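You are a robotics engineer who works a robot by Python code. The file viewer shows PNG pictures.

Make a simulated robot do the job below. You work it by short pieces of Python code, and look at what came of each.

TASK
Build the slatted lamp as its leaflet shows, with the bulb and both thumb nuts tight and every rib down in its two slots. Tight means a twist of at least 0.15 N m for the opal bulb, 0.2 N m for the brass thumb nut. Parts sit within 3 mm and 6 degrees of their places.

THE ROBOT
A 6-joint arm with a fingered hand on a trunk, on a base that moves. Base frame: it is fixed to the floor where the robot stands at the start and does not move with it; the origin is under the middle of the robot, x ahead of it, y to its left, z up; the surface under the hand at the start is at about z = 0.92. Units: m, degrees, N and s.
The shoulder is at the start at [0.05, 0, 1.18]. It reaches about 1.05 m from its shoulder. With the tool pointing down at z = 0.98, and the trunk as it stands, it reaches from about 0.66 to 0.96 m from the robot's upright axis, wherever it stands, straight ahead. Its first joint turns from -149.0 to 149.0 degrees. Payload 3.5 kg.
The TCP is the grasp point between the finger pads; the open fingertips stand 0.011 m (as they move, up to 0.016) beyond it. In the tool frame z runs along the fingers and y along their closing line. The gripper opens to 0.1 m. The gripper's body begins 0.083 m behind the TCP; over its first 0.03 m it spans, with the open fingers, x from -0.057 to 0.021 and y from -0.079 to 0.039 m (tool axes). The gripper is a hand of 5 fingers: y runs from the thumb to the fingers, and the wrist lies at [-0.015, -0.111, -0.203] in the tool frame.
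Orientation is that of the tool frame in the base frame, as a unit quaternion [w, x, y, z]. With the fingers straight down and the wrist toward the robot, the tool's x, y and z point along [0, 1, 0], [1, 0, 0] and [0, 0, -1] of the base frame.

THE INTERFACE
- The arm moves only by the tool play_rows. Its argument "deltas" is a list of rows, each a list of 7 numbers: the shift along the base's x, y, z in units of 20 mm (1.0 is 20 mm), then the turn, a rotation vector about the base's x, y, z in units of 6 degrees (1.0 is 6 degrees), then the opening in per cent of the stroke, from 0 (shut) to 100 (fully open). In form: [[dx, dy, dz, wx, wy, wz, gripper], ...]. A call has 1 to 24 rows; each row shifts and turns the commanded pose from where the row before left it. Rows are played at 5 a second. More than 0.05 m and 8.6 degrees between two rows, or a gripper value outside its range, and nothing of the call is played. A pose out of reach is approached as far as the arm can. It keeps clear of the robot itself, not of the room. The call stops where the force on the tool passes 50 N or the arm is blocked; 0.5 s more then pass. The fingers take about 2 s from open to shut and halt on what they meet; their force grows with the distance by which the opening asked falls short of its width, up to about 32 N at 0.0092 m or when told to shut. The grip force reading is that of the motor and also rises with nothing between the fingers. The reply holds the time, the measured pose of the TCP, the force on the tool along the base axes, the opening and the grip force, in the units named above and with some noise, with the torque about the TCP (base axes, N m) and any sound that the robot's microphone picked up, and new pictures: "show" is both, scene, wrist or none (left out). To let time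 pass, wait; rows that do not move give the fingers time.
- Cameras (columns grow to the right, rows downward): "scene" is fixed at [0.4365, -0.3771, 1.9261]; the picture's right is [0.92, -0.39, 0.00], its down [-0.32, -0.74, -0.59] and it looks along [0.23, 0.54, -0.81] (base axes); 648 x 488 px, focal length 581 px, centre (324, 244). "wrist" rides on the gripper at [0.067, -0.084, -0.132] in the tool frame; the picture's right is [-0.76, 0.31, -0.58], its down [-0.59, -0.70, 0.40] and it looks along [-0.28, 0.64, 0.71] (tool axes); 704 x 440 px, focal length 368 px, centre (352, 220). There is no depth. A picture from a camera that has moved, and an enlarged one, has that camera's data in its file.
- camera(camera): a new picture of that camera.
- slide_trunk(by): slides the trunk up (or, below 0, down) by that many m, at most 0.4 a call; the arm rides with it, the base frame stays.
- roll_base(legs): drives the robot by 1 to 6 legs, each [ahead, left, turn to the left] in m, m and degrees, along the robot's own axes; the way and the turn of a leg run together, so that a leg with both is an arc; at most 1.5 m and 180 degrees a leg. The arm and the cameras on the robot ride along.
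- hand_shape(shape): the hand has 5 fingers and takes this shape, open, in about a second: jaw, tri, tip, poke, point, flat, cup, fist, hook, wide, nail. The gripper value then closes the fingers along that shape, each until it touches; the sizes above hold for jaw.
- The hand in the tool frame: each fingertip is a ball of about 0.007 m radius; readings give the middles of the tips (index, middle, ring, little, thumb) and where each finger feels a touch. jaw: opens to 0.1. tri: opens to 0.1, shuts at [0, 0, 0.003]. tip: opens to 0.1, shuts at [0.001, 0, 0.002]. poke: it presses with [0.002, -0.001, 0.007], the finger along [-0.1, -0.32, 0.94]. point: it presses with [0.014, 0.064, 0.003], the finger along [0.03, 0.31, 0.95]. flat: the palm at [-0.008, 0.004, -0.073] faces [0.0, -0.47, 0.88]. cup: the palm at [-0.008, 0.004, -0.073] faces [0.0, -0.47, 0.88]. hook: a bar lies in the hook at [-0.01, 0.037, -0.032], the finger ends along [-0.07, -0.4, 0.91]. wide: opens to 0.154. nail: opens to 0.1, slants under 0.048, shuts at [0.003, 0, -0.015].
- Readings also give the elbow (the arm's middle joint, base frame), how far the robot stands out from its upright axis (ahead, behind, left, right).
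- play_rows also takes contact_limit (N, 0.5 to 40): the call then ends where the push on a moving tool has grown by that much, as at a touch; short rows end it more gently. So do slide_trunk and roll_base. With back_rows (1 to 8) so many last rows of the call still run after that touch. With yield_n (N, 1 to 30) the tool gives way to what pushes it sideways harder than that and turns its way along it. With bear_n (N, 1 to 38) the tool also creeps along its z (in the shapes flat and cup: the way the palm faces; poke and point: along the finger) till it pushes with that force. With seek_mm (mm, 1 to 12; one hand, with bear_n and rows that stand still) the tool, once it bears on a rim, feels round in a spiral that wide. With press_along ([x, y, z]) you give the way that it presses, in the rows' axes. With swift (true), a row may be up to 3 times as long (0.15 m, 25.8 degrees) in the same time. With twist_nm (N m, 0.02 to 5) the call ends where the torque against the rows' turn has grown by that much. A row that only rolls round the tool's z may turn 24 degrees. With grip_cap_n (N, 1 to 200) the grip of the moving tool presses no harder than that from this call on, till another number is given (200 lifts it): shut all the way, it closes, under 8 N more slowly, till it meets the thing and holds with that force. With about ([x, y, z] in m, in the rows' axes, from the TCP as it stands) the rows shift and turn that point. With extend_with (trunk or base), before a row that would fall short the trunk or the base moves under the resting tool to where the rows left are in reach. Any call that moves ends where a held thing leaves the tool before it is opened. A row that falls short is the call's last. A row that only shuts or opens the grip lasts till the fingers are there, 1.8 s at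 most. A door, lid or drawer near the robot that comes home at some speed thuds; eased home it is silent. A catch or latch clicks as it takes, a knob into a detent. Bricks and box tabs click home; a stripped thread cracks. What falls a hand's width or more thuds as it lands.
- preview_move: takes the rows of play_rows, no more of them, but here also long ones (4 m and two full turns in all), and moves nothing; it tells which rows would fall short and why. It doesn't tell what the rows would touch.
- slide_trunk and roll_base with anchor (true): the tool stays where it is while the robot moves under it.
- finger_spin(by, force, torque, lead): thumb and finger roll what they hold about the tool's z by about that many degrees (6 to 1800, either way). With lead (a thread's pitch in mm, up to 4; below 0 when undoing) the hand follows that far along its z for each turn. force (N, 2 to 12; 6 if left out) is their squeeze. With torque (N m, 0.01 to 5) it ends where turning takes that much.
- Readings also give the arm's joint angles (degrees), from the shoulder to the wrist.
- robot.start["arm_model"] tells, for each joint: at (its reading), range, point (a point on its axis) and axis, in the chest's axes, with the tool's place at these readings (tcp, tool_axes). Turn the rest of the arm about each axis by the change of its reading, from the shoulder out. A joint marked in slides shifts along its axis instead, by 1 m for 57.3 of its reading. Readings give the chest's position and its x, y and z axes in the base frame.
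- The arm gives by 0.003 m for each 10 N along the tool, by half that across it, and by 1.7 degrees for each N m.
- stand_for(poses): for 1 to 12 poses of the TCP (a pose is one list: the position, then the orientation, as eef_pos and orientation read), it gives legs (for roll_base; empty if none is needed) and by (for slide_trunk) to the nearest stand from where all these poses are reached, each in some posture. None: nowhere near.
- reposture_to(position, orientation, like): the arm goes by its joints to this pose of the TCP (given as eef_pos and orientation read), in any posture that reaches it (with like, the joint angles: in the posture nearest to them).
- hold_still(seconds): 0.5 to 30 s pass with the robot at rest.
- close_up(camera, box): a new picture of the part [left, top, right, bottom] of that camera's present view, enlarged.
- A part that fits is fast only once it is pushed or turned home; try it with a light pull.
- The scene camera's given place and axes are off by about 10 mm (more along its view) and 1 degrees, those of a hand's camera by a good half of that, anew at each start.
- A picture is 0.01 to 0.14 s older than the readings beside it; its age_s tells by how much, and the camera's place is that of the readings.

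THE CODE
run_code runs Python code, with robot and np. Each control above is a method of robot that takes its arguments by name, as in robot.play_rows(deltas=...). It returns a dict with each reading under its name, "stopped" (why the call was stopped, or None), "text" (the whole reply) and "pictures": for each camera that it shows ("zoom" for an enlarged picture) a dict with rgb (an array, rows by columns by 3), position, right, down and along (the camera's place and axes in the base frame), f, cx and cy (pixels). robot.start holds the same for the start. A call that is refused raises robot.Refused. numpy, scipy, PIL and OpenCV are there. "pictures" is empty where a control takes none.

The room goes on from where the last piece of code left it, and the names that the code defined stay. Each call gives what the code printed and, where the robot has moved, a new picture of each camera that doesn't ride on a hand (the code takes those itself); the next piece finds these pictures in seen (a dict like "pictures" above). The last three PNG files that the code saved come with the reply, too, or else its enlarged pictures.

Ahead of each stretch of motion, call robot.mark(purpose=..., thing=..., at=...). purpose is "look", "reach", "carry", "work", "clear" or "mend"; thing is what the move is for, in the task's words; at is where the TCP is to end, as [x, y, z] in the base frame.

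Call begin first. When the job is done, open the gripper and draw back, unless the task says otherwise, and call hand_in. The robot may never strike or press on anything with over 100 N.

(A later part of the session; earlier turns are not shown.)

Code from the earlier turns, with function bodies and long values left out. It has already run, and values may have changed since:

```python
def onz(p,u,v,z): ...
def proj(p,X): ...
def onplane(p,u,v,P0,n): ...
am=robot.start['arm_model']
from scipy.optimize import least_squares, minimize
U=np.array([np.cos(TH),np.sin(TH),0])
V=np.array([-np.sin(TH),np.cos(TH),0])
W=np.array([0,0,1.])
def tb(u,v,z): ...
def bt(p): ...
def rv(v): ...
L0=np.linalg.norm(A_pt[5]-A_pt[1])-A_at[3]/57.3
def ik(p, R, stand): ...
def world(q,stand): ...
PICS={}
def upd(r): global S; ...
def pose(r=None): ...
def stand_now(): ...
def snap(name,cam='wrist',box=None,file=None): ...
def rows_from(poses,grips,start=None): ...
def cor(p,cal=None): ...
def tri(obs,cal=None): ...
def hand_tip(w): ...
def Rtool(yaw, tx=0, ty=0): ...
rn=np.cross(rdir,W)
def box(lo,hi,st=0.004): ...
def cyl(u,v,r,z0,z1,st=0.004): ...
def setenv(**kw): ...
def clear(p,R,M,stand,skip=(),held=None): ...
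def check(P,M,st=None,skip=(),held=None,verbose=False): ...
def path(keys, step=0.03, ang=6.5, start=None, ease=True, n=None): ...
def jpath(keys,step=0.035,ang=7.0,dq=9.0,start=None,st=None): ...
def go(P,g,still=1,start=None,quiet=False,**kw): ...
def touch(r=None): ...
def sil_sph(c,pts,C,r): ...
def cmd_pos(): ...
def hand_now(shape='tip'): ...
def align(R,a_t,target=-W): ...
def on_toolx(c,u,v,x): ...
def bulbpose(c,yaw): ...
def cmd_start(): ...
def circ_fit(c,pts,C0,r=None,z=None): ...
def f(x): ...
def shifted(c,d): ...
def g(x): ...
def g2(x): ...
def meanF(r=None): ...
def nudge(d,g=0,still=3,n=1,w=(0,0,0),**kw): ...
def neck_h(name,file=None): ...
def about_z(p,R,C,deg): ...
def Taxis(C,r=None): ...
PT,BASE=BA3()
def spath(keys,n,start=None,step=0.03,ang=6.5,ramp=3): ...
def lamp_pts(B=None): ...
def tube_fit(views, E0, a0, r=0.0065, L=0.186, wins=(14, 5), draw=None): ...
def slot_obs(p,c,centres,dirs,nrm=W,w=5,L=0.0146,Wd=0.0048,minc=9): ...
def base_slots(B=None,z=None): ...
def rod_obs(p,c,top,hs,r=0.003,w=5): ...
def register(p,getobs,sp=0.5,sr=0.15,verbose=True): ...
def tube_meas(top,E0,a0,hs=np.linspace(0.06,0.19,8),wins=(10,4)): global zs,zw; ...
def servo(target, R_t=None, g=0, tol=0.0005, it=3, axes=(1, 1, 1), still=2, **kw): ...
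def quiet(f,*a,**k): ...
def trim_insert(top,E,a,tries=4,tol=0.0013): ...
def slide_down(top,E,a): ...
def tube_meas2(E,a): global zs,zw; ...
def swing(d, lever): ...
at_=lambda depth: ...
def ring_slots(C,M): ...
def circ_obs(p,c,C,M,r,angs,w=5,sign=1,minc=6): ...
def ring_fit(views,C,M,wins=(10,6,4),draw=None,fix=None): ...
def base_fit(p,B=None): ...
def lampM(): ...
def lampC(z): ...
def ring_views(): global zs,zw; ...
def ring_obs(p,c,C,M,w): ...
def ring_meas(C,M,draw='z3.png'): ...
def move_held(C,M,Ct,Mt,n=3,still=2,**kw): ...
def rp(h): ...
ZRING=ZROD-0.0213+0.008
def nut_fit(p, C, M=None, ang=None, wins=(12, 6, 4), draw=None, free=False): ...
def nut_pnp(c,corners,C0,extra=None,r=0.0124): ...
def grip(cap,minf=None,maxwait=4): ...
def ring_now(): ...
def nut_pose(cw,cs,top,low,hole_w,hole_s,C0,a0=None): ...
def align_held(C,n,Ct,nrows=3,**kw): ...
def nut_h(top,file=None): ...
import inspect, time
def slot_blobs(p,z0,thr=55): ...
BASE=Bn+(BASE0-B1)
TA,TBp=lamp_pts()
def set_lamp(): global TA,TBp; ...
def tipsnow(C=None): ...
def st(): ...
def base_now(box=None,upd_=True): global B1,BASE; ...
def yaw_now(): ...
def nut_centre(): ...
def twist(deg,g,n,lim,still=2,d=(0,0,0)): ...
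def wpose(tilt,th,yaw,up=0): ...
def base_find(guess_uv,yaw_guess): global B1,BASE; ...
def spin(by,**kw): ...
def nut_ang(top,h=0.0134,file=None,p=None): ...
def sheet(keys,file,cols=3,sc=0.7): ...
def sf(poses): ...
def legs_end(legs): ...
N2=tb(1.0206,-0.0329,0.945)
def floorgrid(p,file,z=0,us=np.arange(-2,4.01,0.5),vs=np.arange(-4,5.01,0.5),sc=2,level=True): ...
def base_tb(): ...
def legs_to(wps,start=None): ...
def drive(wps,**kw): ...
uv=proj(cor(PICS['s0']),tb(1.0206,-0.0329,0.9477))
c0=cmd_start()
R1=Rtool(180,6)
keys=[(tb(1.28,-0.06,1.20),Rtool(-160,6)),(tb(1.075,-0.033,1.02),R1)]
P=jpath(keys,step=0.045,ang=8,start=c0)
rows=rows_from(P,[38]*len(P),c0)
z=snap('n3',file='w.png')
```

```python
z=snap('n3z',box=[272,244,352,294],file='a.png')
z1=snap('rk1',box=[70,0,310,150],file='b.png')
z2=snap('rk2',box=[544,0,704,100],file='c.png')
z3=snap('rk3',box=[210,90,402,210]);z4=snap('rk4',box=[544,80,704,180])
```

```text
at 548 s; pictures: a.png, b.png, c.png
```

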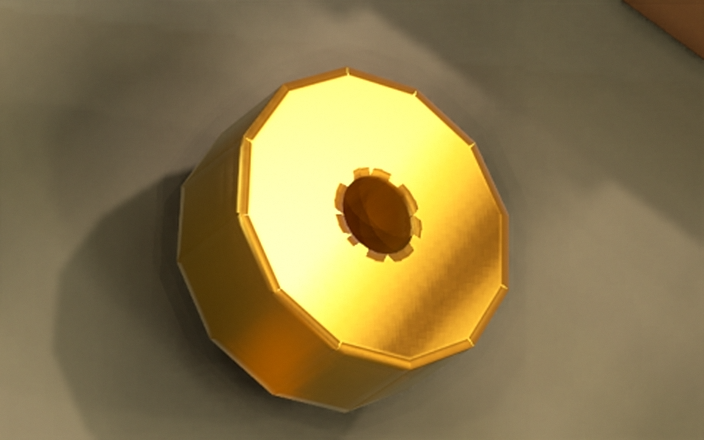

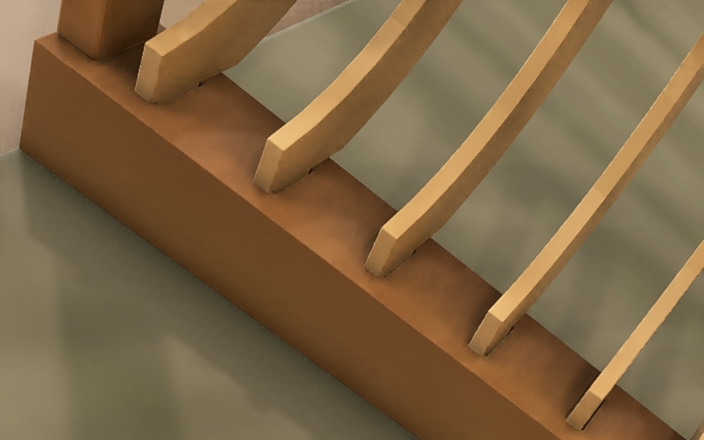

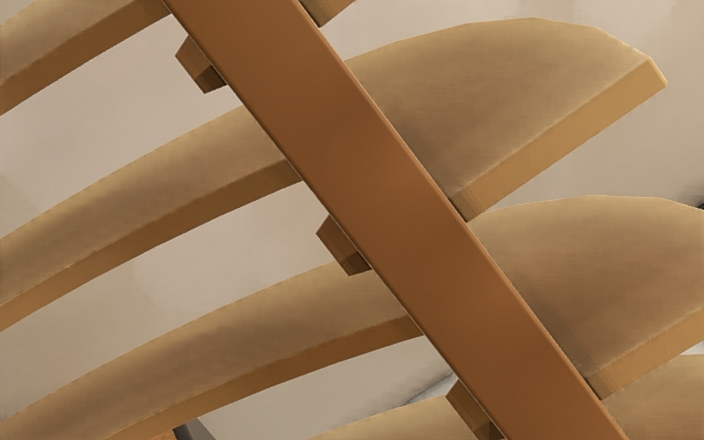

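```python
c=cor(PICS['n3z']);cs=cor(PICS['n2b'])
corn=np.array([(347,68),(417,91),(474,143),(508,217),(509,287),(474,347),(411,368),(338,348),(274,292),(238,213),(244,137),(284,85)],float)
C,n,a,rms=nut_pnp(c,corn,tb(1.0206,-0.0329,0.9477));print(bt(C),bt(n),(a-12.2)%30,rms)
Ct=tri([(PICS['n3z'],377,214),(PICS['n2b'],327,211)]);print(bt(Ct))
for zz in (0.9435,0.945,0.9465,0.948):
    X=np.array([onz(c,*q,zz) for q in corn]);m=X.mean(0);print(zz,bt(m),np.linalg.norm(X-m,axis=1).mean().round(5),np.degrees(np.angle(np.exp(12j*np.arctan2(*bt(X-m)[:,[1,0]].T)).mean()))/12)
cr=cor(PICS['rk1'])
print('rail foot',bt(onz(cr,20,150,0.931)),bt(onz(cr,415,439,0.931)),'top',bt(onplane(cr,35,40,onz(cr,20,150,0.931),U)))
print(bt(onz(c,660,32,0.931)))
print([ (k,v) for k,v in am.items() if k!='tcp'][:1])
```

```text
[ 1.0281 -0.0379  0.9549] [-0.0018 -0.0109  0.9999] 5.3041650256578805 0.8544032164052795
[ 1.0215 -0.0343  0.9466]
0.9435 [ 1.0193 -0.0338  0.9435] 0.01315 5.562740190307693
0.945 [ 1.0205 -0.0343  0.945 ] 0.01305 5.562740190307623
0.9465 [ 1.0216 -0.0349  0.9465] 0.01295 5.562740190307778
0.948 [ 1.0228 -0.0354  0.948 ] 0.01286 5.562740190307706
rail foot [ 0.974  -0.2447  0.931 ] [ 0.9738 -0.1414  0.931 ] top [ 0.974  -0.2449  0.9608]
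[ 0.9724 -0.0101  0.931 ]
[('at', [36.93, 115.6, 0.0, 11.55, 21.28, -84.91, -32.96])]
at 548 s; pictures: none, as the robot has not moved
```

```python
setenv(rack=np.r_[box([0.943,-0.245,1.146],[0.974,0.168,1.156]),box([0.940,-0.245,0.925],[0.974,0.168,0.961]),box([0.950,-0.243,0.93],[0.968,-0.232,1.156]),box([0.950,0.155,0.93],[0.968,0.167,1.156])])
N2T=tb(1.0213,-0.0345,0.946);R1=Rtool(200.5,3);G=N2T-W*0.0015+R1[:,1]*0.001
c0=cmd_start()
P=path([(G+W*0.035+U*0.014,Rtool(196,4)),(G+W*0.012,R1)],step=0.018,ang=5,start=c0)
check(P+[(G,R1)],hand_tip(0.034),skip=('mat','counter'))
rows=rows_from(P+[(G,R1)],[33]*(len(P)+1),c0);print(robot.preview_move(deltas=rows)['text'][:100])
r=go(P,33,still=2,start=c0);touch()
z=snap('n4',file='w.png');q=proj(cor(z),N2T);print(q)
z=snap('n4z',box=[q[0]-44,q[1]-27.5,q[0]+44,q[1]+27.5],file='a.png');print(proj(cor(z),N2T))
```

```text
n 7 qmin [  1.6  87.3  15.    4.1 -52.4 -31.7] qmax [  3.8  91.9  19.   19.8 -49.6  -6. ] dq 7.0 clear (0.0116, 'rack', 'k') at 6
every row is in reach
fingertips at the last pose, as now bent (base frame): [[0.983, 0.167, 0.943],
t 549.3 stop None at [ 1.0199 -0.0353  0.9561] err mm [-0.5 -0.5 -0.5] deg [-0.08  0.27 -0.34] F [ 0.6 -0.1  0.3] w 0.028 gf 0.0
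['mean force: [0.01, -0.04, -0.28]', 'ft_torque: [-0.01, 0.01, 0.01]', 'fingertips: [[-0.0002, 0.0239, 0.0044], [-0.0089, -0.0124, -0.0321], [-0.0232, -0.0176, -0.0408], [-0.033, -0.0155, -0.0492], [0.0003, -0.0242, 0.0036]]']
[349.9424 307.4694]
[351.5401 219.7316]
at 549 s; pictures: scene, w.png, a.png
```

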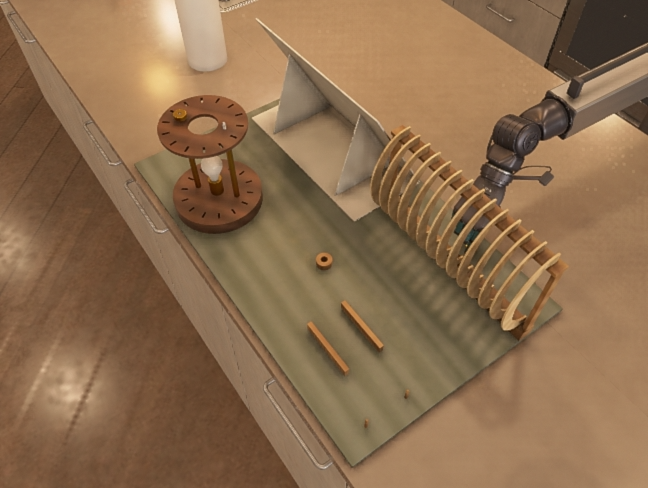

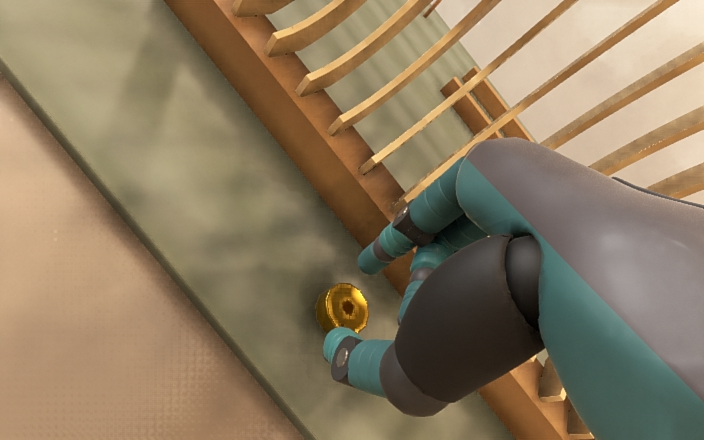

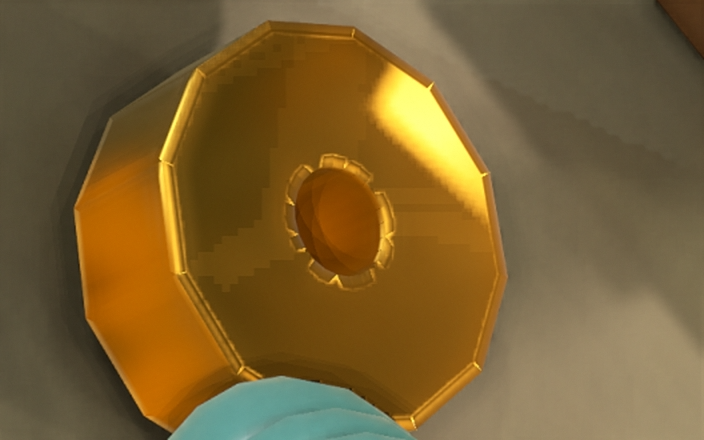

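```python
c2=cor(PICS['n4z']);co2=np.array([(172,275),(159,162),(197,68),(268,20),(354,27),(433,83),(489,174),(508,275),(480,367),(415,428)],float)
def circ(X):
    s=least_squares(lambda x:np.linalg.norm(X[:,:2]-x[:2],axis=1)-x[2],np.r_[X.mean(0)[:2],0.013]);return s.x
for zz in (0.942,0.944,0.946,0.948):
    a=circ(np.array([onz(c,*q,zz) for q in corn]));b=circ(np.array([onz(c2,*q,zz) for q in co2]));print(zz,bt(np.r_[a[:2],zz]),a[2].round(5),bt(np.r_[b[:2],zz]),b[2].round(5))
p,R=pose();print(bt(p),bt(cmd_pos()))
```

```text
0.942 [ 1.0182 -0.0333  0.942 ] 0.01324 [ 1.019 -0.034  0.942] 0.01325
0.944 [ 1.0197 -0.034   0.944 ] 0.01312 [ 1.0206 -0.0345  0.944 ] 0.01307
0.946 [ 1.0213 -0.0347  0.946 ] 0.01299 [ 1.0221 -0.0351  0.946 ] 0.01289
0.948 [ 1.0228 -0.0354  0.948 ] 0.01286 [ 1.0237 -0.0356  0.948 ] 0.0127
[ 1.0199 -0.0353  0.9561] [ 1.0203 -0.0349  0.9569]
at 549 s; pictures: scene
```

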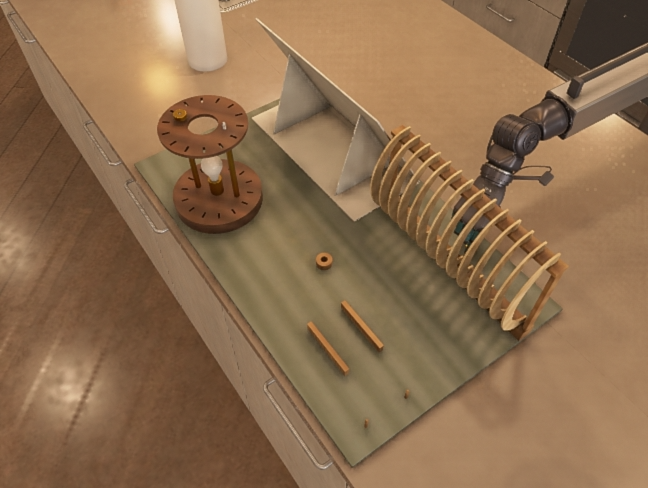

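```python
r=nudge([0.4,0.2,-12.6],g=33,still=1,n=3,contact_limit=4);
r=grip(10);st();C_,x=nut_centre();print(x)
robot.mark(purpose='carry',thing='brass thumb nut',at=list(map(float,TA+W*0.004)))
c0=cmd_start();p,R=c0
P=path([(p+W*0.015+U*0.003,R),(p+W*0.06+U*0.04,R)],step=0.015,start=c0)
r=go(P,0,still=2,start=c0);st()
z=snap('n5z',box=[311,268,399,323],file='a.png')
```

```text
t 550.3 None moved [  0.5  -0.2 -12.2] at [ 1.0203 -0.0355  0.9439] F [-0.5  0.7  1.7] T [ 0.02 -0.06  0.02] w 0.028 gf 0.1
['mean force: [0.23, -0.36, 0.24]', 'ft_torque: [0.01, 0.0, -0.02]', 'fingertips: [[0.0001, 0.0169, 0.0037], [-0.0075, -0.0147, -0.0443], [-0.0233, -0.0194, -0.05], [-0.0318, -0.0177, -0.0597], [0.0001, -0.0207, 0.0023]]', 'touch: [[-0.0012, 0.0124, 0.0037], -, -, -, [-0.0019, -0.0153, 0.0039]]']
t 554.5 gf 4.6 w 0.0281 F [ 0.1 -0.4  0.2]
t 554.5 None at [ 1.02   -0.0357  0.9435] F [ 0.1 -0.4  0.2] T [ 0.01 -0.   -0.02] w 0.0281 gf 4.6 ['touch: [[-0.0012, 0.0124, 0.0037], -, -, -, [-0.0019, -0.0153, 0.0039]]']
[-1.5502 -1.45  ]
t 556.2 stop None at [ 1.0606 -0.0352  1.0038] err mm [ 0.4 -0.3 -0.5] deg [-0.  0. -0.] F [ 0.1 -0.1 -0.3] w 0.0282 gf 5.0
t 556.2 None at [ 1.0606 -0.0352  1.0038] F [ 0.3 -0.  -0.2] T [ 0.01 -0.   -0.01] w 0.0282 gf 5.0 ['touch: [[-0.0011, 0.0122, 0.0024], -, -, -, [-0.0027, -0.0134, 0.0029]]']
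at 556 s; pictures: scene, a.png
```

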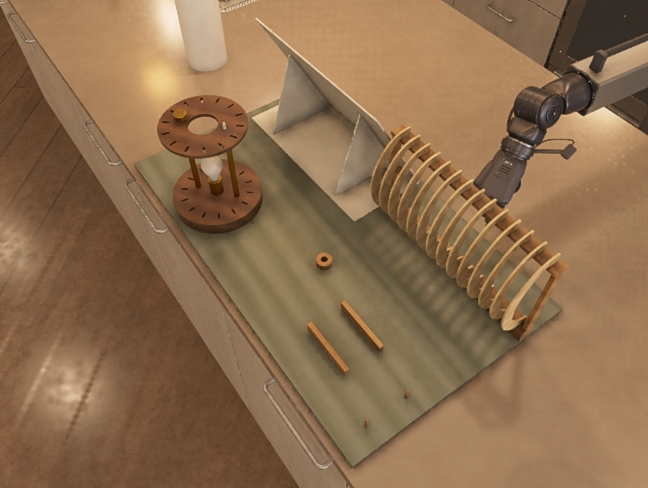

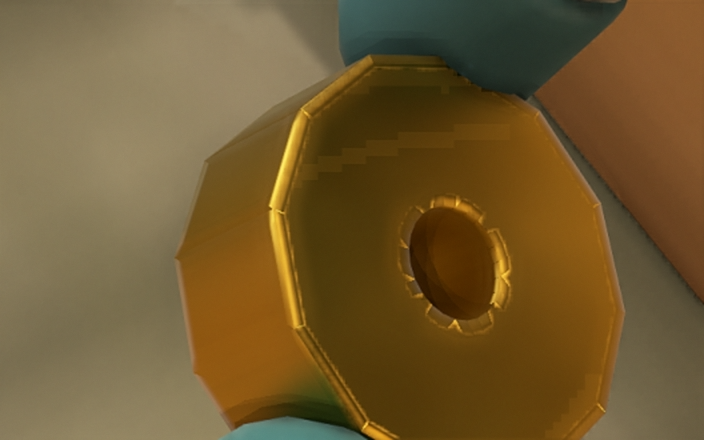

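```python
def tool_of(z,X): 
    p,R=pose();return (R.T@(X-p)*1000).round(1)
c5=cor(PICS['n5z']);co5=np.array([(295,328),(268,207),(300,110),(370,55),(456,58),(540,110),(602,205),(624,310),(607,408)],float)
p,R=pose();C,n,a,rms=nut_pnp(c5,co5,p,r=0.01305);print(tool_of(0,C),(R.T@n).round(3),rms)
z=snap('n6z',box=[311,268,399,323],file='a.png');print(robot.camera(camera='wrist').get('time'))
print(abs(np.asarray(z['rgb']).astype(float)-np.asarray(PICS['n5z']['rgb'])).mean())
```

```text
[-3.1  0.3 -1.4] [ 0.012  0.037 -0.999] 1.4976489591045246
None
1.0568612258953167
at 556 s; pictures: a.png
```

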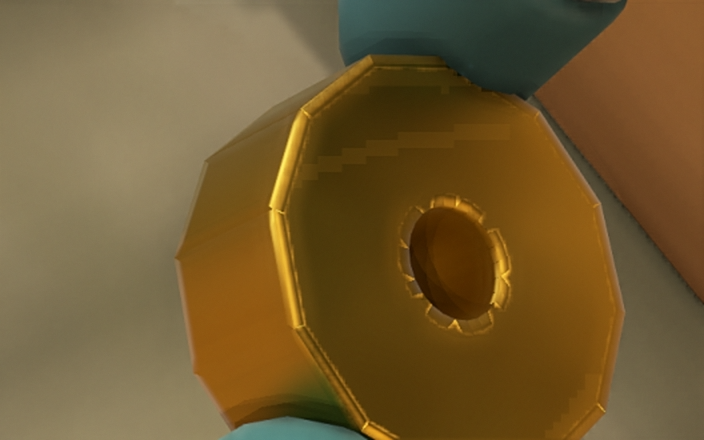

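```python
c0=cmd_start()
keys=[(tb(1.20,-0.033,1.13),Rtool(197,3)),(tb(1.41,-0.05,1.29),Rtool(192,0))]
P=jpath(keys,step=0.04,ang=8,start=c0)
check(P,hand_now('tip'))
r=go(P,0,still=2,start=c0);st();print(S['stands out'])
z=snap('n7z',box=[311,268,399,323],file='a.png')
```

```text
n 13 qmin [  2.7  92.6   2.6   8.8 -90.4 -28.9] qmax [  4.5 126.5  15.6  18.2 -56.1 -11.8] dq 4.0 clear (0.0791, 'mat', 'f02') at 0
t 560.4 stop None at [ 1.4095 -0.05    1.2922] err mm [-0.5  0.   2.2] deg [-0.   -0.16  0.3 ] F [ 0.1  0.5 -0.7] w 0.0184 gf 4.4
t 560.4 None at [ 1.4095 -0.05    1.2922] F [ 0.1 -0.2 -0.6] T [0.02 0.01 0.02] w 0.0184 gf 4.4 ['touch: [[-0.001, 0.0108, 0.0029], -, -, -, [-0.0013, -0.0143, 0.0026]]']
[0.624, 0.333, 0.312, 0.31]
at 560 s; pictures: scene, a.png
```

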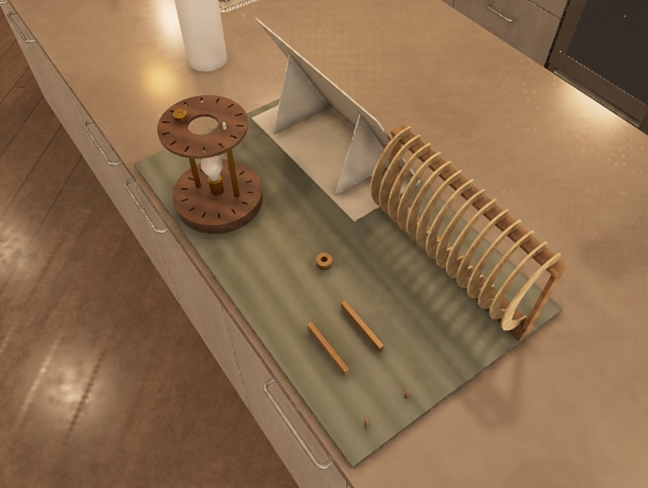

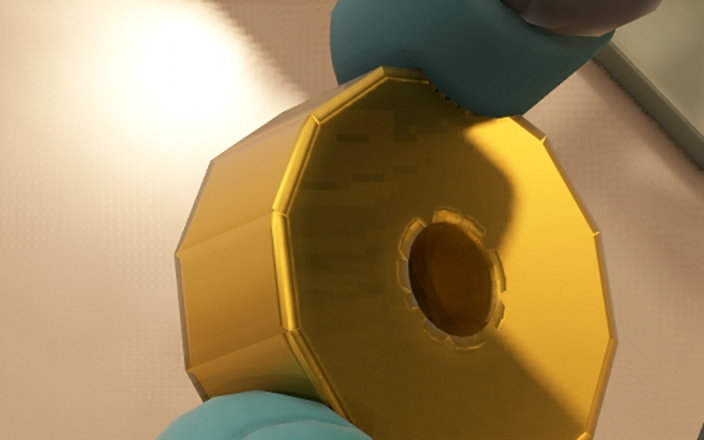

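```python
def pnp_k(c,D,C0,r=0.01305):
    ks=np.array(list(D));co=np.array(list(D.values()),float);best=None;p,R=pose();M0=R@np.diag([1,-1,-1])
    for a0 in range(0,360,60):
        def f(x):
            M=rv([x[3],x[4],0])@M0;a=np.radians(x[5]-30*ks);return (proj(c,x[:3]/1000+r*np.c_[np.cos(a),np.sin(a),0*a]@M.T)-co).ravel()
        s=least_squares(f,np.r_[C0*1000,0,0,a0])
        if best is None or s.cost<best.cost: best=s
    x=best.x;n=(rv([x[3],x[4],0])@M0)[:,2];print('nut top in tool',tool_of(0,x[:3]/1000),'n',np.degrees(R.T@n)[:2].round(1),'ang',round(x[5]%30,1),'rms',np.sqrt(np.mean(best.fun**2)).round(2));return x[:3]/1000,n
pnp_k(cor(PICS['n7z']),{0:(284,333),1:(273,211),2:(313,119),3:(383,66),5:(545,138),6:(599,232),7:(617,342),8:(588,436)},pose()[0]);touch()
```

```text
nut top in tool [-2.6  0.2  2.3] n [-2.  -0.3] ang 14.9 rms 1.6
['mean force: [0.12, -0.18, -0.55]', 'ft_torque: [0.02, 0.01, 0.02]', 'fingertips: [[0.0011, 0.0156, 0.0036], [-0.0079, -0.0154, -0.0461], [-0.0231, -0.0177, -0.0534], [-0.0314, -0.0182, -0.0606], [0.0012, -0.02, 0.0025]]', 'touch: [[-0.001, 0.0108, 0.0029], -, -, -, [-0.0013, -0.0143, 0.0026]]']
at 560 s; pictures: none, as the robot has not moved
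```

```python
def ray_tool(z,u,v,p,R,ymid):
    X=onplane(cor(z),u,v,p+R[:,1]*ymid/1000,R[:,1]);return (R.T@(X-p)*1000).round(1)
p,R=pose();print(ray_tool(PICS['n7z'],451,278,p,R,-1.75), ray_tool(PICS['n7z'],453,263,p,R,-0.6))
r=drive([(2.07,0.3,-178),(2.07,1.3,-178)]);st()
z=snap('n8z',box=[311,268,399,323],file='a.png');touch()
```

```text
[-0.8 -1.7 -0.9] [-0.8 -0.6 -0.6]
t 567.7 None base [   2.067    1.302 -177.7  ] want (2.07, 1.3, -178) w 0.0185 gf 4.8 ['touch: [[-0.0002, 0.0107, 0.0033], -, -, -, [-0.0024, -0.0126, 0.0032]]']
t 567.7 None at [1.4879 1.2609 1.291 ] F [ 0.1  0.4 -0.4] T [ 0.04 -0.03  0.02] w 0.0185 gf 4.8 ['touch: [[-0.0002, 0.0107, 0.0033], -, -, -, [-0.0024, -0.0126, 0.0032]]']
['ft_torque: [0.05, -0.02, 0.02]', 'fingertips: [[0.0005, 0.0158, 0.0024], [-0.0079, -0.0163, -0.0453], [-0.0229, -0.0172, -0.0523], [-0.0321, -0.0168, -0.0599], [-0.0003, -0.0191, 0.0031]]', 'touch: [[-0.0002, 0.0107, 0.0033], -, -, -, [-0.0024, -0.0126, 0.0032]]']
at 568 s; pictures: scene, a.png
```

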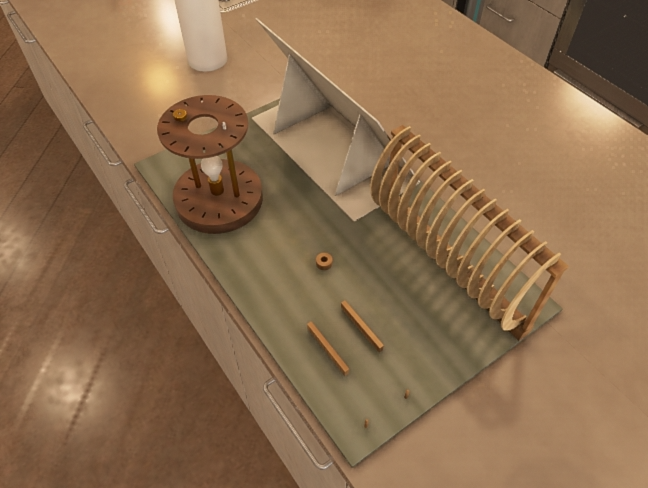

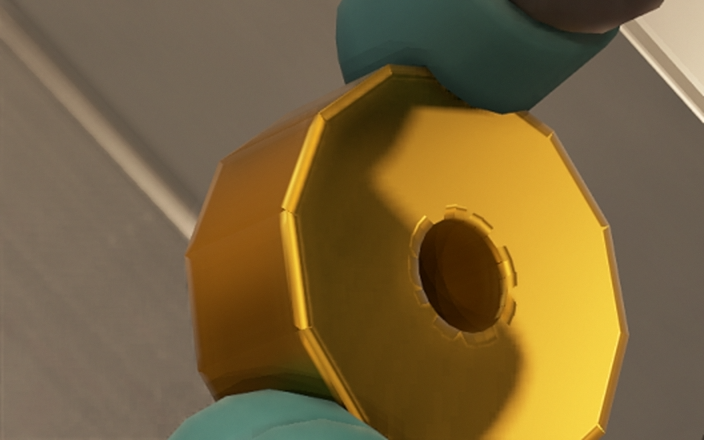

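```python
import re
print({k:(v if k in('range','slides') else '') for k,v in am.items()})
def preview(P,start=None):
    rows=rows_from(P,[0]*len(P),start);return robot.preview_move(deltas=rows)
stn=stand_now();LIM={}
for q4 in (5,15):
  for j5 in (0,45,-45):
    out=[]
    for j7 in range(-120,121,20):
        j6s=np.arange(-70,-128,-2.5)
        P=[world([0,105,0,q4,j5,j6,j7],stn) for j6 in j6s]
        t=preview(P)['text'];m=re.search(r'rows? (\d+)',t)
        out.append(j6s[int(m.group(1))-1]+2.5 if (m and 'every row' not in t) else -128)
    LIM[q4,j5]=out;print(q4,j5,out)
print(t[:600])
```

```text
{'at': '', 'range': [[-147.0, 147.0], [38.0, 138.0], [0.0, 0.0], [0.0, 19.0], [-164.0, 164.0], [-115.0, 115.0], [-172.0, 172.0]], 'point': '', 'axis': '', 'slides': [False, False, False, True, False, False, False], 'tcp': '', 'tool_axes': ''}
5 0 [np.float64(-115.0), np.float64(-95.0), np.float64(-90.0), np.float64(-92.5), np.float64(-115.0), np.float64(-115.0), np.float64(-115.0), np.float64(-115.0), np.float64(-115.0), np.float64(-115.0), np.float64(-115.0), np.float64(-115.0), np.float64(-115.0)]
5 45 [np.float64(-115.0), np.float64(-100.0), np.float64(-85.0), np.float64(-95.0), np.float64(-115.0), np.float64(-115.0), np.float64(-115.0), np.float64(-115.0), np.float64(-115.0), np.float64(-115.0), np.float64(-115.0), np.float64(-115.0), np.float64(-115.0)]
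5 -45 [np.float64(-67.5), np.float64(-100.0), np.float64(-85.0), np.float64(-95.0), np.float64(-115.0), np.float64(-115.0), np.float64(-115.0), np.float64(-115.0), np.float64(-115.0), np.float64(-115.0), np.float64(-115.0), np.float64(-115.0), np.float64(-115.0)]
15 0 [np.float64(-115.0), np.float64(-95.0), np.float64(-90.0), np.float64(-92.5), np.float64(-115.0), np.float64(-115.0), np.float64(-115.0), np.float64(-115.0), np.float64(-115.0), np.float64(-115.0), np.float64(-115.0), np.float64(-115.0), np.float64(-115.0)]
15 45 [np.float64(-115.0), np.float64(-100.0), np.float64(-85.0), np.float64(-95.0), np.float64(-115.0), np.float64(-115.0), np.float64(-115.0), np.float64(-115.0), np.float64(-115.0), np.float64(-115.0), np.float64(-115.0), np.float64(-115.0), np.float64(-115.0)]
15 -45 [np.float64(-67.5), np.float64(-100.0), np.float64(-85.0), np.float64(-95.0), np.float64(-115.0), np.float64(-115.0), np.float64(-115.0), np.float64(-115.0), np.float64(-115.0), np.float64(-115.0), np.float64(-115.0), np.float64(-115.0), np.float64(-115.0)]
would fall short: row 20, 21, 22, 23, 24 (row 20: joint 5 at its end (1 is at the shoulder); short by 0.008 m and 2.0 degrees; no clear posture reaches the last pose from here; it does with the base 0.212 m ahead and 0.212 to the left; it does with the tool turned by [-25.0, 16.0, 5.0] degrees about the base axes; with extend_with the robot looks for a place from which the rows are in reach)
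fingertips at the last pose, as now bent (base frame): [[1.047, 1.67, 1.19], [1.039, 1.63, 1.231], [1.051, 1.618, 1.235], [1.06, 1.613, 1.242], [1.028, 1.641, 1.185]]
at 568 s; pictures: scene
```

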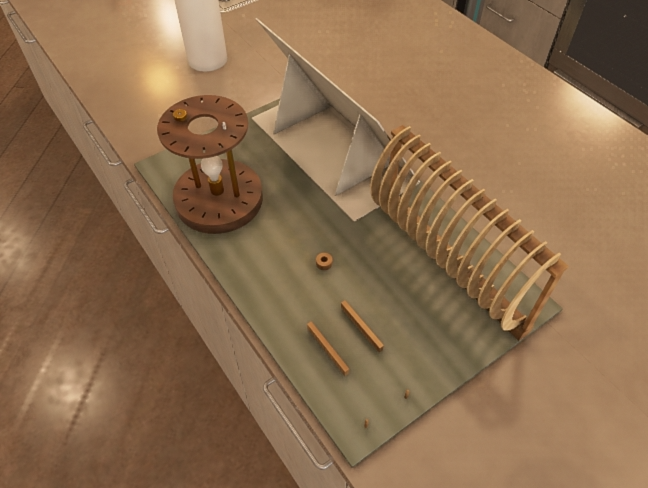

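```python
def j6min(j7): return np.interp(j7,[-120,-100,-80,-60,-52,-42],[-115,-95,-85,-92.5,-103,-115])
def qmargin(q): return min(q[5]-j6min(q[6]),(19-q[3])*4,q[3]*4,138-q[1],164-abs(q[4]),172-abs(q[6]),-q[5]-12)
def ribM(phi):  # phi: belly direction in table frame (deg); columns e_x (inward), e_y, e_z
    return rv([0,0,12.2+phi+180])
GP=np.array([-0.0175,0,-0.0095])
def rib_grip(kind,lam):
    Rg=np.diag([1,-1,-1.]) if kind=='B' else np.diag([-1,1,-1.]);Rg=rv([0,-lam,0])@Rg;return GP-Rg[:,2]*0.003,Rg
def tool_at(O,M,g): return O+M@g[0],M@g[1]
RACKM=ribM(180+np.degrees(np.arctan2(*bt(rn)[[1,0]])))
def slot_pose(k,B=None,up=0,out=0):
    B=BASE if B is None else B;phi=B[4]+k*360/14;M=ribM(phi);return tb(B[0]/1000,B[1]/1000,1.1731+up)-M[:,0]*(0.064+out),M
ORDER=[0,1,2,3,13,12,11,4,5,6,7,8,9,10]
def evalstand(u,v,h,cz,B,ribs,lams=(0,10,20),verbose=False):
    s=tb(u,v,0);stn=[s[0],s[1],h+12.2,cz];worst=99;out=[]
    for k,i in zip(ORDER,ribs):
        best=[]
        for kind in 'AB':
            for lam in lams:
                g=rib_grip(kind,lam);O=PT[f'rib{i}']
                Ps=[tool_at(O,RACKM,g),tool_at(O+W*0.02,RACKM,g),tool_at(*slot_pose(k,B),g),tool_at(*slot_pose(k,B,0.03,0.03),g)]
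                best.append((round(min(qmargin(ik(p,R,stn)[0]) for p,R in Ps)-lam*0.1,1),kind,lam))
        b=max(best);out.append((k,i)+b);worst=min(worst,b[0])
    if verbose: print(out)
    return worst
Bt=np.array([675,335,961.3,73,10.0])
res=[]
for u in (0.08,0.11,0.14):
    for v in (-0.3,-0.2,-0.1,0,0.1):
        for nm,ribs in (('1up',range(1,15)),('14down',range(14,0,-1))):
            res.append((evalstand(u,v,10,1.205,Bt,ribs),u,v,nm))
res.sort(reverse=True);print(res[:12])
for r_ in res[:3]: evalstand(r_[1],r_[2],10,1.205,Bt,range(1,15) if r_[3]=='1up' else range(14,0,-1),verbose=True)
```

```text
[(np.float64(-5.9), 0.14, -0.1, '1up'), (np.float64(-7.3), 0.11, -0.1, '14down'), (np.float64(-7.9), 0.14, -0.1, '14down'), (np.float64(-8.0), 0.11, -0.1, '1up'), (np.float64(-8.4), 0.14, 0, '1up'), (np.float64(-8.4), 0.14, 0, '14down'), (np.float64(-8.8), 0.11, 0, '1up'), (np.float64(-8.8), 0.11, 0, '14down'), (np.float64(-9.6), 0.08, 0, '1up'), (np.float64(-9.9), 0.08, 0, '14down'), (np.float64(-10.9), 0.14, -0.2, '1up'), (np.float64(-11.4), 0.08, -0.1, '1up')]
[(0, 1, np.float64(-5.9), 'B', 0), (1, 2, np.float64(-4.0), 'A', 10), (2, 3, np.float64(-0.2), 'A', 20), (3, 4, np.float64(5.0), 'A', 20), (13, 5, np.float64(16.6), 'B', 20), (12, 6, np.float64(18.3), 'B', 20), (11, 7, np.float64(10.5), 'B', 10), (4, 8, np.float64(3.2), 'A', 20), (5, 9, np.float64(2.9), 'A', 20), (6, 10, np.float64(3.3), 'A', 20), (7, 11, np.float64(-1.6), 'A', 20), (8, 12, np.float64(5.0), 'B', 20), (9, 13, np.float64(10.3), 'B', 0), (10, 14, np.float64(8.2), 'B', 0)]
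[(0, 14, np.float64(-2.1), 'B', 0), (1, 13, np.float64(-7.3), 'A', 10), (2, 12, np.float64(-4.3), 'A', 20), (3, 11, np.float64(4.4), 'A', 20), (13, 10, np.float64(13.2), 'B', 20), (12, 9, np.float64(16.0), 'B', 20), (11, 8, np.float64(13.9), 'B', 20), (4, 7, np.float64(4.3), 'A', 20), (5, 6, np.float64(4.7), 'A', 20), (6, 5, np.float64(5.2), 'A', 20), (7, 4, np.float64(3.4), 'A', 20), (8, 3, np.float64(6.1), 'B', 20), (9, 2, np.float64(-0.2), 'A', 20), (10, 1, np.float64(0.7), 'B', 20)]
[(0, 14, np.float64(-1.5), 'B', 0), (1, 13, np.float64(-7.9), 'A', 10), (2, 12, np.float64(-0.2), 'A', 20), (3, 11, np.float64(3.7), 'A', 20), (13, 10, np.float64(19.4), 'B', 20), (12, 9, np.float64(22.3), 'B', 20), (11, 8, np.float64(10.5), 'B', 10), (4, 7, np.float64(3.7), 'A', 20), (5, 6, np.float64(4.1), 'A', 20), (6, 5, np.float64(3.4), 'A', 20), (7, 4, np.float64(-1.6), 'A', 20), (8, 3, np.float64(5.0), 'B', 20), (9, 2, np.float64(2.4), 'B', 10), (10, 1, np.float64(0.6), 'B', 10)]
at 568 s; pictures: none, as the robot has not moved
```

```python
LAMS=np.arange(-15,31,5)
def tabs_for(u,v,cz,B):
    s=tb(u,v,0);stn=[s[0],s[1],10+12.2,cz];TR=np.zeros((14,2,len(LAMS)));TL=TR.copy()
    for a,kind in enumerate('AB'):
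        for b,lam in enumerate(LAMS):
            g=rib_grip(kind,lam)
            m=[min(qmargin(ik(*tool_at(PT[f'rib{i}']+W*dz,RACKM,g),stn)[0]) for dz in (0.018,)) for i in (1,5,9,14)];TR[:,a,b]=np.interp(range(1,15),(1,5,9,14),m)
    return stn,TR
def tabl(stn,B):
    TL=np.zeros((14,2,len(LAMS)))
    for a,kind in enumerate('AB'):
        for b,lam in enumerate(LAMS):
            g=rib_grip(kind,lam)
            for k in range(14): TL[k,a,b]=qmargin(ik(*tool_at(*slot_pose(k,B,0.02,0.015),g),stn)[0])
    return TL
import functools
def best_assign(TR,TL):
    Mx=np.minimum(TR[None],TL[:,None])-0.05*abs(LAMS);Mb=Mx.reshape(14,14,-1).max(2)
    @functools.lru_cache(None)
    def f(lo,hi):
        if lo>hi: return (99,())
        k=ORDER[lo+13-hi];o=[]
        for i,nx in ((lo,(lo+1,hi)),(hi,(lo,hi-1))):
            w,s=f(*nx);o.append((min(w,Mb[k,i]),((k,i+1,round(float(Mb[k,i]),1),'AB'[Mx[k,i].argmax()//len(LAMS)],int(LAMS[Mx[k,i].argmax()%len(LAMS)])),)+s))
        return max(o,key=lambda t:(t[0],sum(x[2] for x in t[1][:3])))
    return f(0,13)
res=[];t0=time.time()
for u in (0.12,0.15):
    for v in (-0.15,-0.08,0,0.08,0.15):
        stn,TR=tabs_for(u,v,1.21,None)
        for lv in (300,335):
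            for yw in (0,12.8):
                w,s=best_assign(TR,tabl(stn,np.array([675,lv,961.3,73,yw])));res.append((round(w,1),u,v,lv,yw,s))
res.sort(key=lambda t:-t[0])
for r_ in res[:10]: print(r_[:5])
for r_ in res[:3]: print(r_)
print(time.time()-t0)
```

```text
(np.float64(0.1), 0.15, -0.15, 300, 0)
(np.float64(-0.1), 0.15, -0.08, 335, 0)
(np.float64(-0.8), 0.15, -0.15, 300, 12.8)
(np.float64(-0.8), 0.15, -0.15, 335, 0)
(np.float64(-0.8), 0.15, -0.15, 335, 12.8)
(np.float64(-1.6), 0.15, -0.08, 335, 12.8)
(np.float64(-2.3), 0.12, -0.15, 300, 12.8)
(np.float64(-2.5), 0.12, -0.08, 335, 12.8)
(np.float64(-2.6), 0.12, -0.08, 300, 12.8)
(np.float64(-2.9), 0.12, -0.15, 300, 0)
(np.float64(0.1), 0.15, -0.15, 300, 0, ((0, 1, 7.9, 'B', 25), (1, 14, 0.1, 'B', -15), (2, 2, 1.7, 'A', 15), (3, 13, 8.2, 'A', 25), (13, 12, 27.1, 'B', 25), (12, 11, 20.9, 'B', 30), (11, 10, 9.2, 'B', 5), (4, 9, 17.8, 'A', 30), (5, 8, 17.8, 'A', 30), (6, 7, 8.7, 'A', 25), (7, 3, 2.3, 'A', 15), (8, 4, 9.3, 'B', 30), (9, 5, 8.9, 'B', 10), (10, 6, 6.6, 'B', 5)))
(np.float64(-0.1), 0.15, -0.08, 335, 0, ((0, 1, 4.5, 'B', 30), (1, 14, -0.0, 'B', -15), (2, 2, 1.7, 'A', 15), (3, 3, 8.9, 'A', 25), (13, 13, 27.3, 'B', 20), (12, 4, 18.3, 'B', 30), (11, 12, 7.4, 'B', -5), (4, 11, 18.1, 'A', 30), (5, 10, 18.4, 'A', 30), (6, 5, 3.9, 'A', 20), (7, 6, -0.1, 'A', 15), (8, 7, 6.2, 'B', 25), (9, 8, 8.8, 'B', 0), (10, 9, 6.1, 'B', -5)))
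(np.float64(-0.8), 0.15, -0.15, 300, 12.8, ((0, 14, 3.7, 'B', -10), (1, 13, -0.8, 'B', -15), (2, 12, 4.6, 'A', 20), (3, 11, 12.5, 'A', 30), (13, 10, 22.3, 'B', 20), (12, 9, 28.4, 'B', 30), (11, 8, 12.7, 'B', 10), (4, 7, 17.8, 'A', 30), (5, 6, 16.9, 'A', 30), (6, 5, 4.6, 'A', 20), (7, 1, 3.1, 'A', 15), (8, 2, 7.7, 'B', 20), (9, 3, 7.9, 'A', 30), (10, 4, 3.8, 'B', 10)))
11.924267292022705
at 568 s; pictures: none, as the robot has not moved
```

```python
r=drive([(2.06,2.70,-178),(1.93,3.18,-160),(1.40,3.36,-115),(0.58,3.32,-60),(0.07,2.80,-15)]);st()
z=snap('n9z',box=[311,268,399,323],file='a.png')
if not r['stopped'] and r['grip_force']>2:
    r=drive([(0.045,1.6,0),(0.06,0.35,10),(0.12,-0.05,15)]);st()
    z=snap('n10z',box=[311,268,399,323],file='b.png');print(S['stands out'])
```

```text
t 588.0 None base [  0.104   2.81  -15.2  ] want (0.07, 2.8, -15) w 0.0151 gf 4.8 ['touch: [[-0.0016, 0.0109, 0.0036], -, -, -, [-0.0022, -0.0137, 0.0045]]']
t 588.0 None at [0.6685 2.679  1.2917] F [-0.3  0.9 -0.4] T [ 0.02 -0.   -0.01] w 0.0151 gf 4.8 ['touch: [[-0.0016, 0.0109, 0.0036], -, -, -, [-0.0022, -0.0137, 0.0045]]']
t 602.5 None base [ 0.168 -0.033 16.4  ] want (0.12, -0.05, 15) w 0.0152 gf 4.8 ['touch: [[-0.0014, 0.0114, 0.0023], -, -, -, [-0.0015, -0.0126, 0.0039]]']
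t 602.5 None at [0.7199 0.1497 1.2902] F [-0.2  0.4 -0.3] T [-0.01  0.02  0.  ] w 0.0152 gf 4.8 ['touch: [[-0.0014, 0.0114, 0.0023], -, -, -, [-0.0015, -0.0126, 0.0039]]']
[0.624, 0.33, 0.31, 0.31]
at 603 s; pictures: scene, a.png, b.png
```

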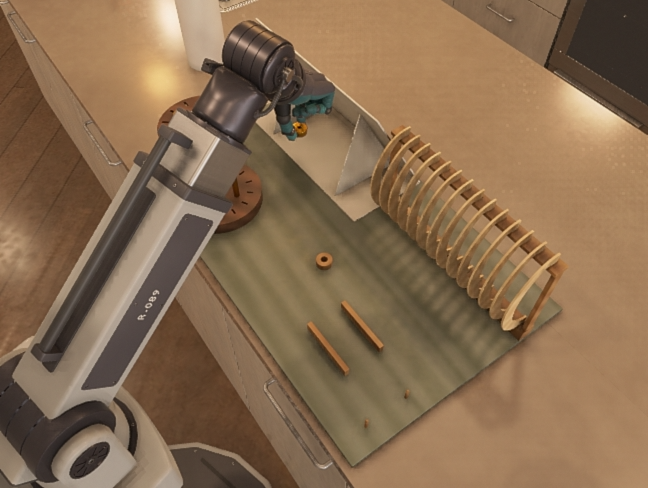

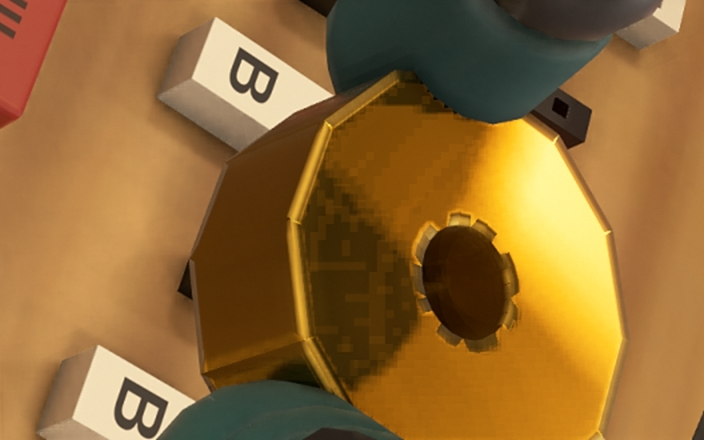

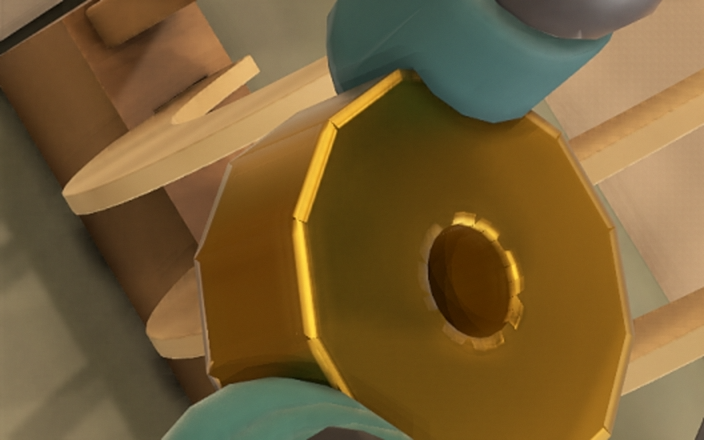

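```python
def nut_fit(cw,top,low,hole,extra=None,ymid=None,r=0.01305,h=0.0098):
    p,R=pose();M0=R@np.diag([1,-1,-1]);best=None
    for a0 in range(0,360,60):
        def f(x):
            M=rv([x[3],x[4],0])@M0;C=x[:3]/1000;out=[]
            for D,hh in ((top,-0.0004),(low,-h)):
                if D:
                    a=np.radians(x[5]-30*np.array(list(D)));out.append((proj(cw,C+np.c_[r*np.cos(a),r*np.sin(a),hh+0*a]@M.T)-np.array(list(D.values()))).ravel())
            if hole is not None: out.append(proj(cw,C)-hole)
            if extra: out.append((proj(extra[0],C)-extra[1])*2)
            if ymid is not None: out.append([((R.T@(C-0.004*M[:,2]-p))[1]*1000-ymid)*5])
            return np.concatenate(out)
        s=least_squares(f,np.r_[p*1000,0,0,a0],loss='soft_l1')
        if best is None or s.cost<best.cost: best=s
    x=best.x;n=(rv([x[3],x[4],0])@M0)[:,2];print('nut top in tool',tool_of(0,x[:3]/1000),'n tool',np.degrees(R.T@n)[:2].round(1),'n table',np.degrees(bt(n))[:2].round(1),'rms',np.sqrt(np.mean(best.fun**2)).round(2));return x[:3]/1000,n
C,n=nut_fit(cor(PICS['n10z']),{0:(305,341),1:(293,218),2:(330,121),3:(400,68),5:(560,135),6:(615,230),7:(636,338),8:(609,435)},{0:(208,376),1:(195,262),2:(230,167)},(469,280),ymid=-1)
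uv=proj(cor(PICS['s0']),C);z=snap('ns',cam='scene',box=[uv[0]-24,uv[1]-18,uv[0]+24,uv[1]+18],file='a.png');print(proj(cor(z),C))
```

```text
nut top in tool [-3.8 -2.9 -0.7] n tool [-2.  1.] n table [ 1.9 -1.1] rms 3.13
[321.1362 249.9731]
at 603 s; pictures: a.png
```

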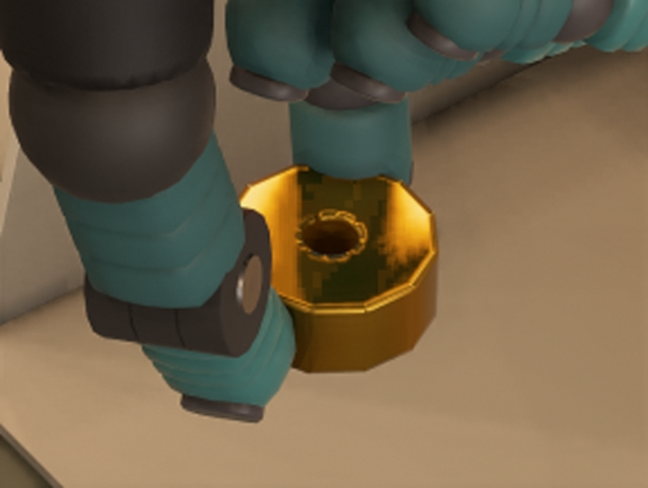

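```python
def nut_fit2(views,C0,r0=None):
    # views: list of (cam,top,low,hole); each view has its own corner index offset
    p,R=pose();best=None;import itertools
    for a0 in range(0,360,30):
      for off in itertools.product(range(12),repeat=len(views)-1):
        def f(x):
            M=rv([x[3],x[4],0]);C=x[:3]/1000;out=[];r=x[6]/1000;h=x[7]/1000
            for (cw,top,low,hole),o in zip(views,(0,)+off):
                for D,hh in ((top,-0.0004),(low,-h)):
                    if D:
                        a=np.radians(x[5]-30*(np.array(list(D))+o));out.append((proj(cw,C+np.c_[r*np.cos(a),r*np.sin(a),hh+0*a]@M.T)-np.array(list(D.values()))).ravel())
                if hole is not None: out.append(proj(cw,C)-hole)
            return np.concatenate(out)
        x0=np.r_[C0*1000,0,0,a0,12.9,9.8];c_=(f(x0)**2).sum()
        if best is None or c_<best[0]: best=(c_,x0,off)
    off=best[2];s=least_squares(f,best[1],loss='soft_l1');x=s.x;n=rv([x[3],x[4],0])[:,2]
    print('top in tool',tool_of(0,x[:3]/1000),'n tool',np.degrees(R.T@n)[:2].round(1),'r,h',x[6:].round(2),'rms',np.sqrt(np.mean(s.fun**2)).round(2));return x[:3]/1000,n
Vw=(cor(PICS['n10z']),{0:(305,341),1:(293,218),2:(330,121),3:(400,68),5:(560,135),6:(615,230),7:(636,338),8:(609,435)},{0:(208,376),1:(195,262),2:(230,167)},(469,280))
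Vs=(cor(PICS['ns']),{0:(402,183),1:(434,213),2:(438,254),3:(412,291),4:(364,311),5:(306,310),8:(243,190)},{2:(436,314),3:(412,350),4:(364,371),5:(307,371)},(332,238))
nut_fit2([Vw],C);nut_fit2([Vs],C);C,n=nut_fit2([Vw,Vs],C)
```

```text
top in tool [-3245986.6  3563363.2  5677783.9] n tool [-1.7  0.9] r,h [540378.49 413704.42] rms 1.82
top in tool [10308119.7 18410552.8 18641432.7] n tool [-3.7 -2.1] r,h [377255.78 296009.57] rms 6.39
top in tool [-4.3 -2.2 -0. ] n tool [-1.3  1.3] r,h [13.05 10.22] rms 11.6
at 603 s; pictures: none, as the robot has not moved
```

```python
p,R=pose();NT=np.array([-0.0038,-0.0022,-0.0003]);NN=np.array([np.radians(-1.6),np.radians(1.0),-1]);NN/=np.linalg.norm(NN)
R1=align(Rtool(25),NN,W);print(bt(R1@NN))
G=TA+W*(0.0135+0.006)-R1@NT
c0=cmd_start();P=path([(G+W*0.035-V*0.02,R1),(G,R1)],step=0.03,start=c0)
check(P,hand_now('tip'))
r=go(P,0,still=3,start=c0);st()
base_now()
uv=proj(cor(PICS['s0']),TA+W*0.008);z=snap('ns',cam='scene',box=[uv[0]-28,uv[1]-21,uv[0]+28,uv[1]+21],file='a.png');print(proj(cor(z),TA),proj(cor(z),pose()[0]+pose()[1]@NT))
z=snap('nw',box=[290,262,410,337],file='b.png');print(proj(cor(z),TA),proj(cor(z),np.r_[TA[:2],ZRING]))
z=snap('w',file='w.png')
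```

```text
[ 0. -0.  1.]
n 10 qmin [-25.  113.1   2.7 -11.6 -90.   -9.6] qmax [ -0.3 126.5   3.2   7.  -76.8  14.9] dq 4.7 clear (0.0136, 'rodA', 't2') at 9
t 605.8 stop None at [0.6842 0.3637 1.1875] err mm [ 1.1  1.9 -0. ] deg [ 0.15 -0.07 -0.07] F [-0.4 -1.2 -0.2] w 0.0158 gf 4.2
t 605.8 None at [0.6842 0.3637 1.1875] F [ 0.1 -0.  -0.5] T [0.03 0.   0.02] w 0.0158 gf 4.2 ['touch: [[0.0005, 0.0109, 0.0025], -, -, -, [-0.0028, -0.0121, 0.0037]]']
base [654.06 393.73 961.32  73.01  38.24] 120 0.26
[334.515 277.388] [318.3577 177.2009]
[315.6978 324.5735] [230.4797 356.3256]
at 606 s; pictures: scene, a.png, b.png, w.png
```

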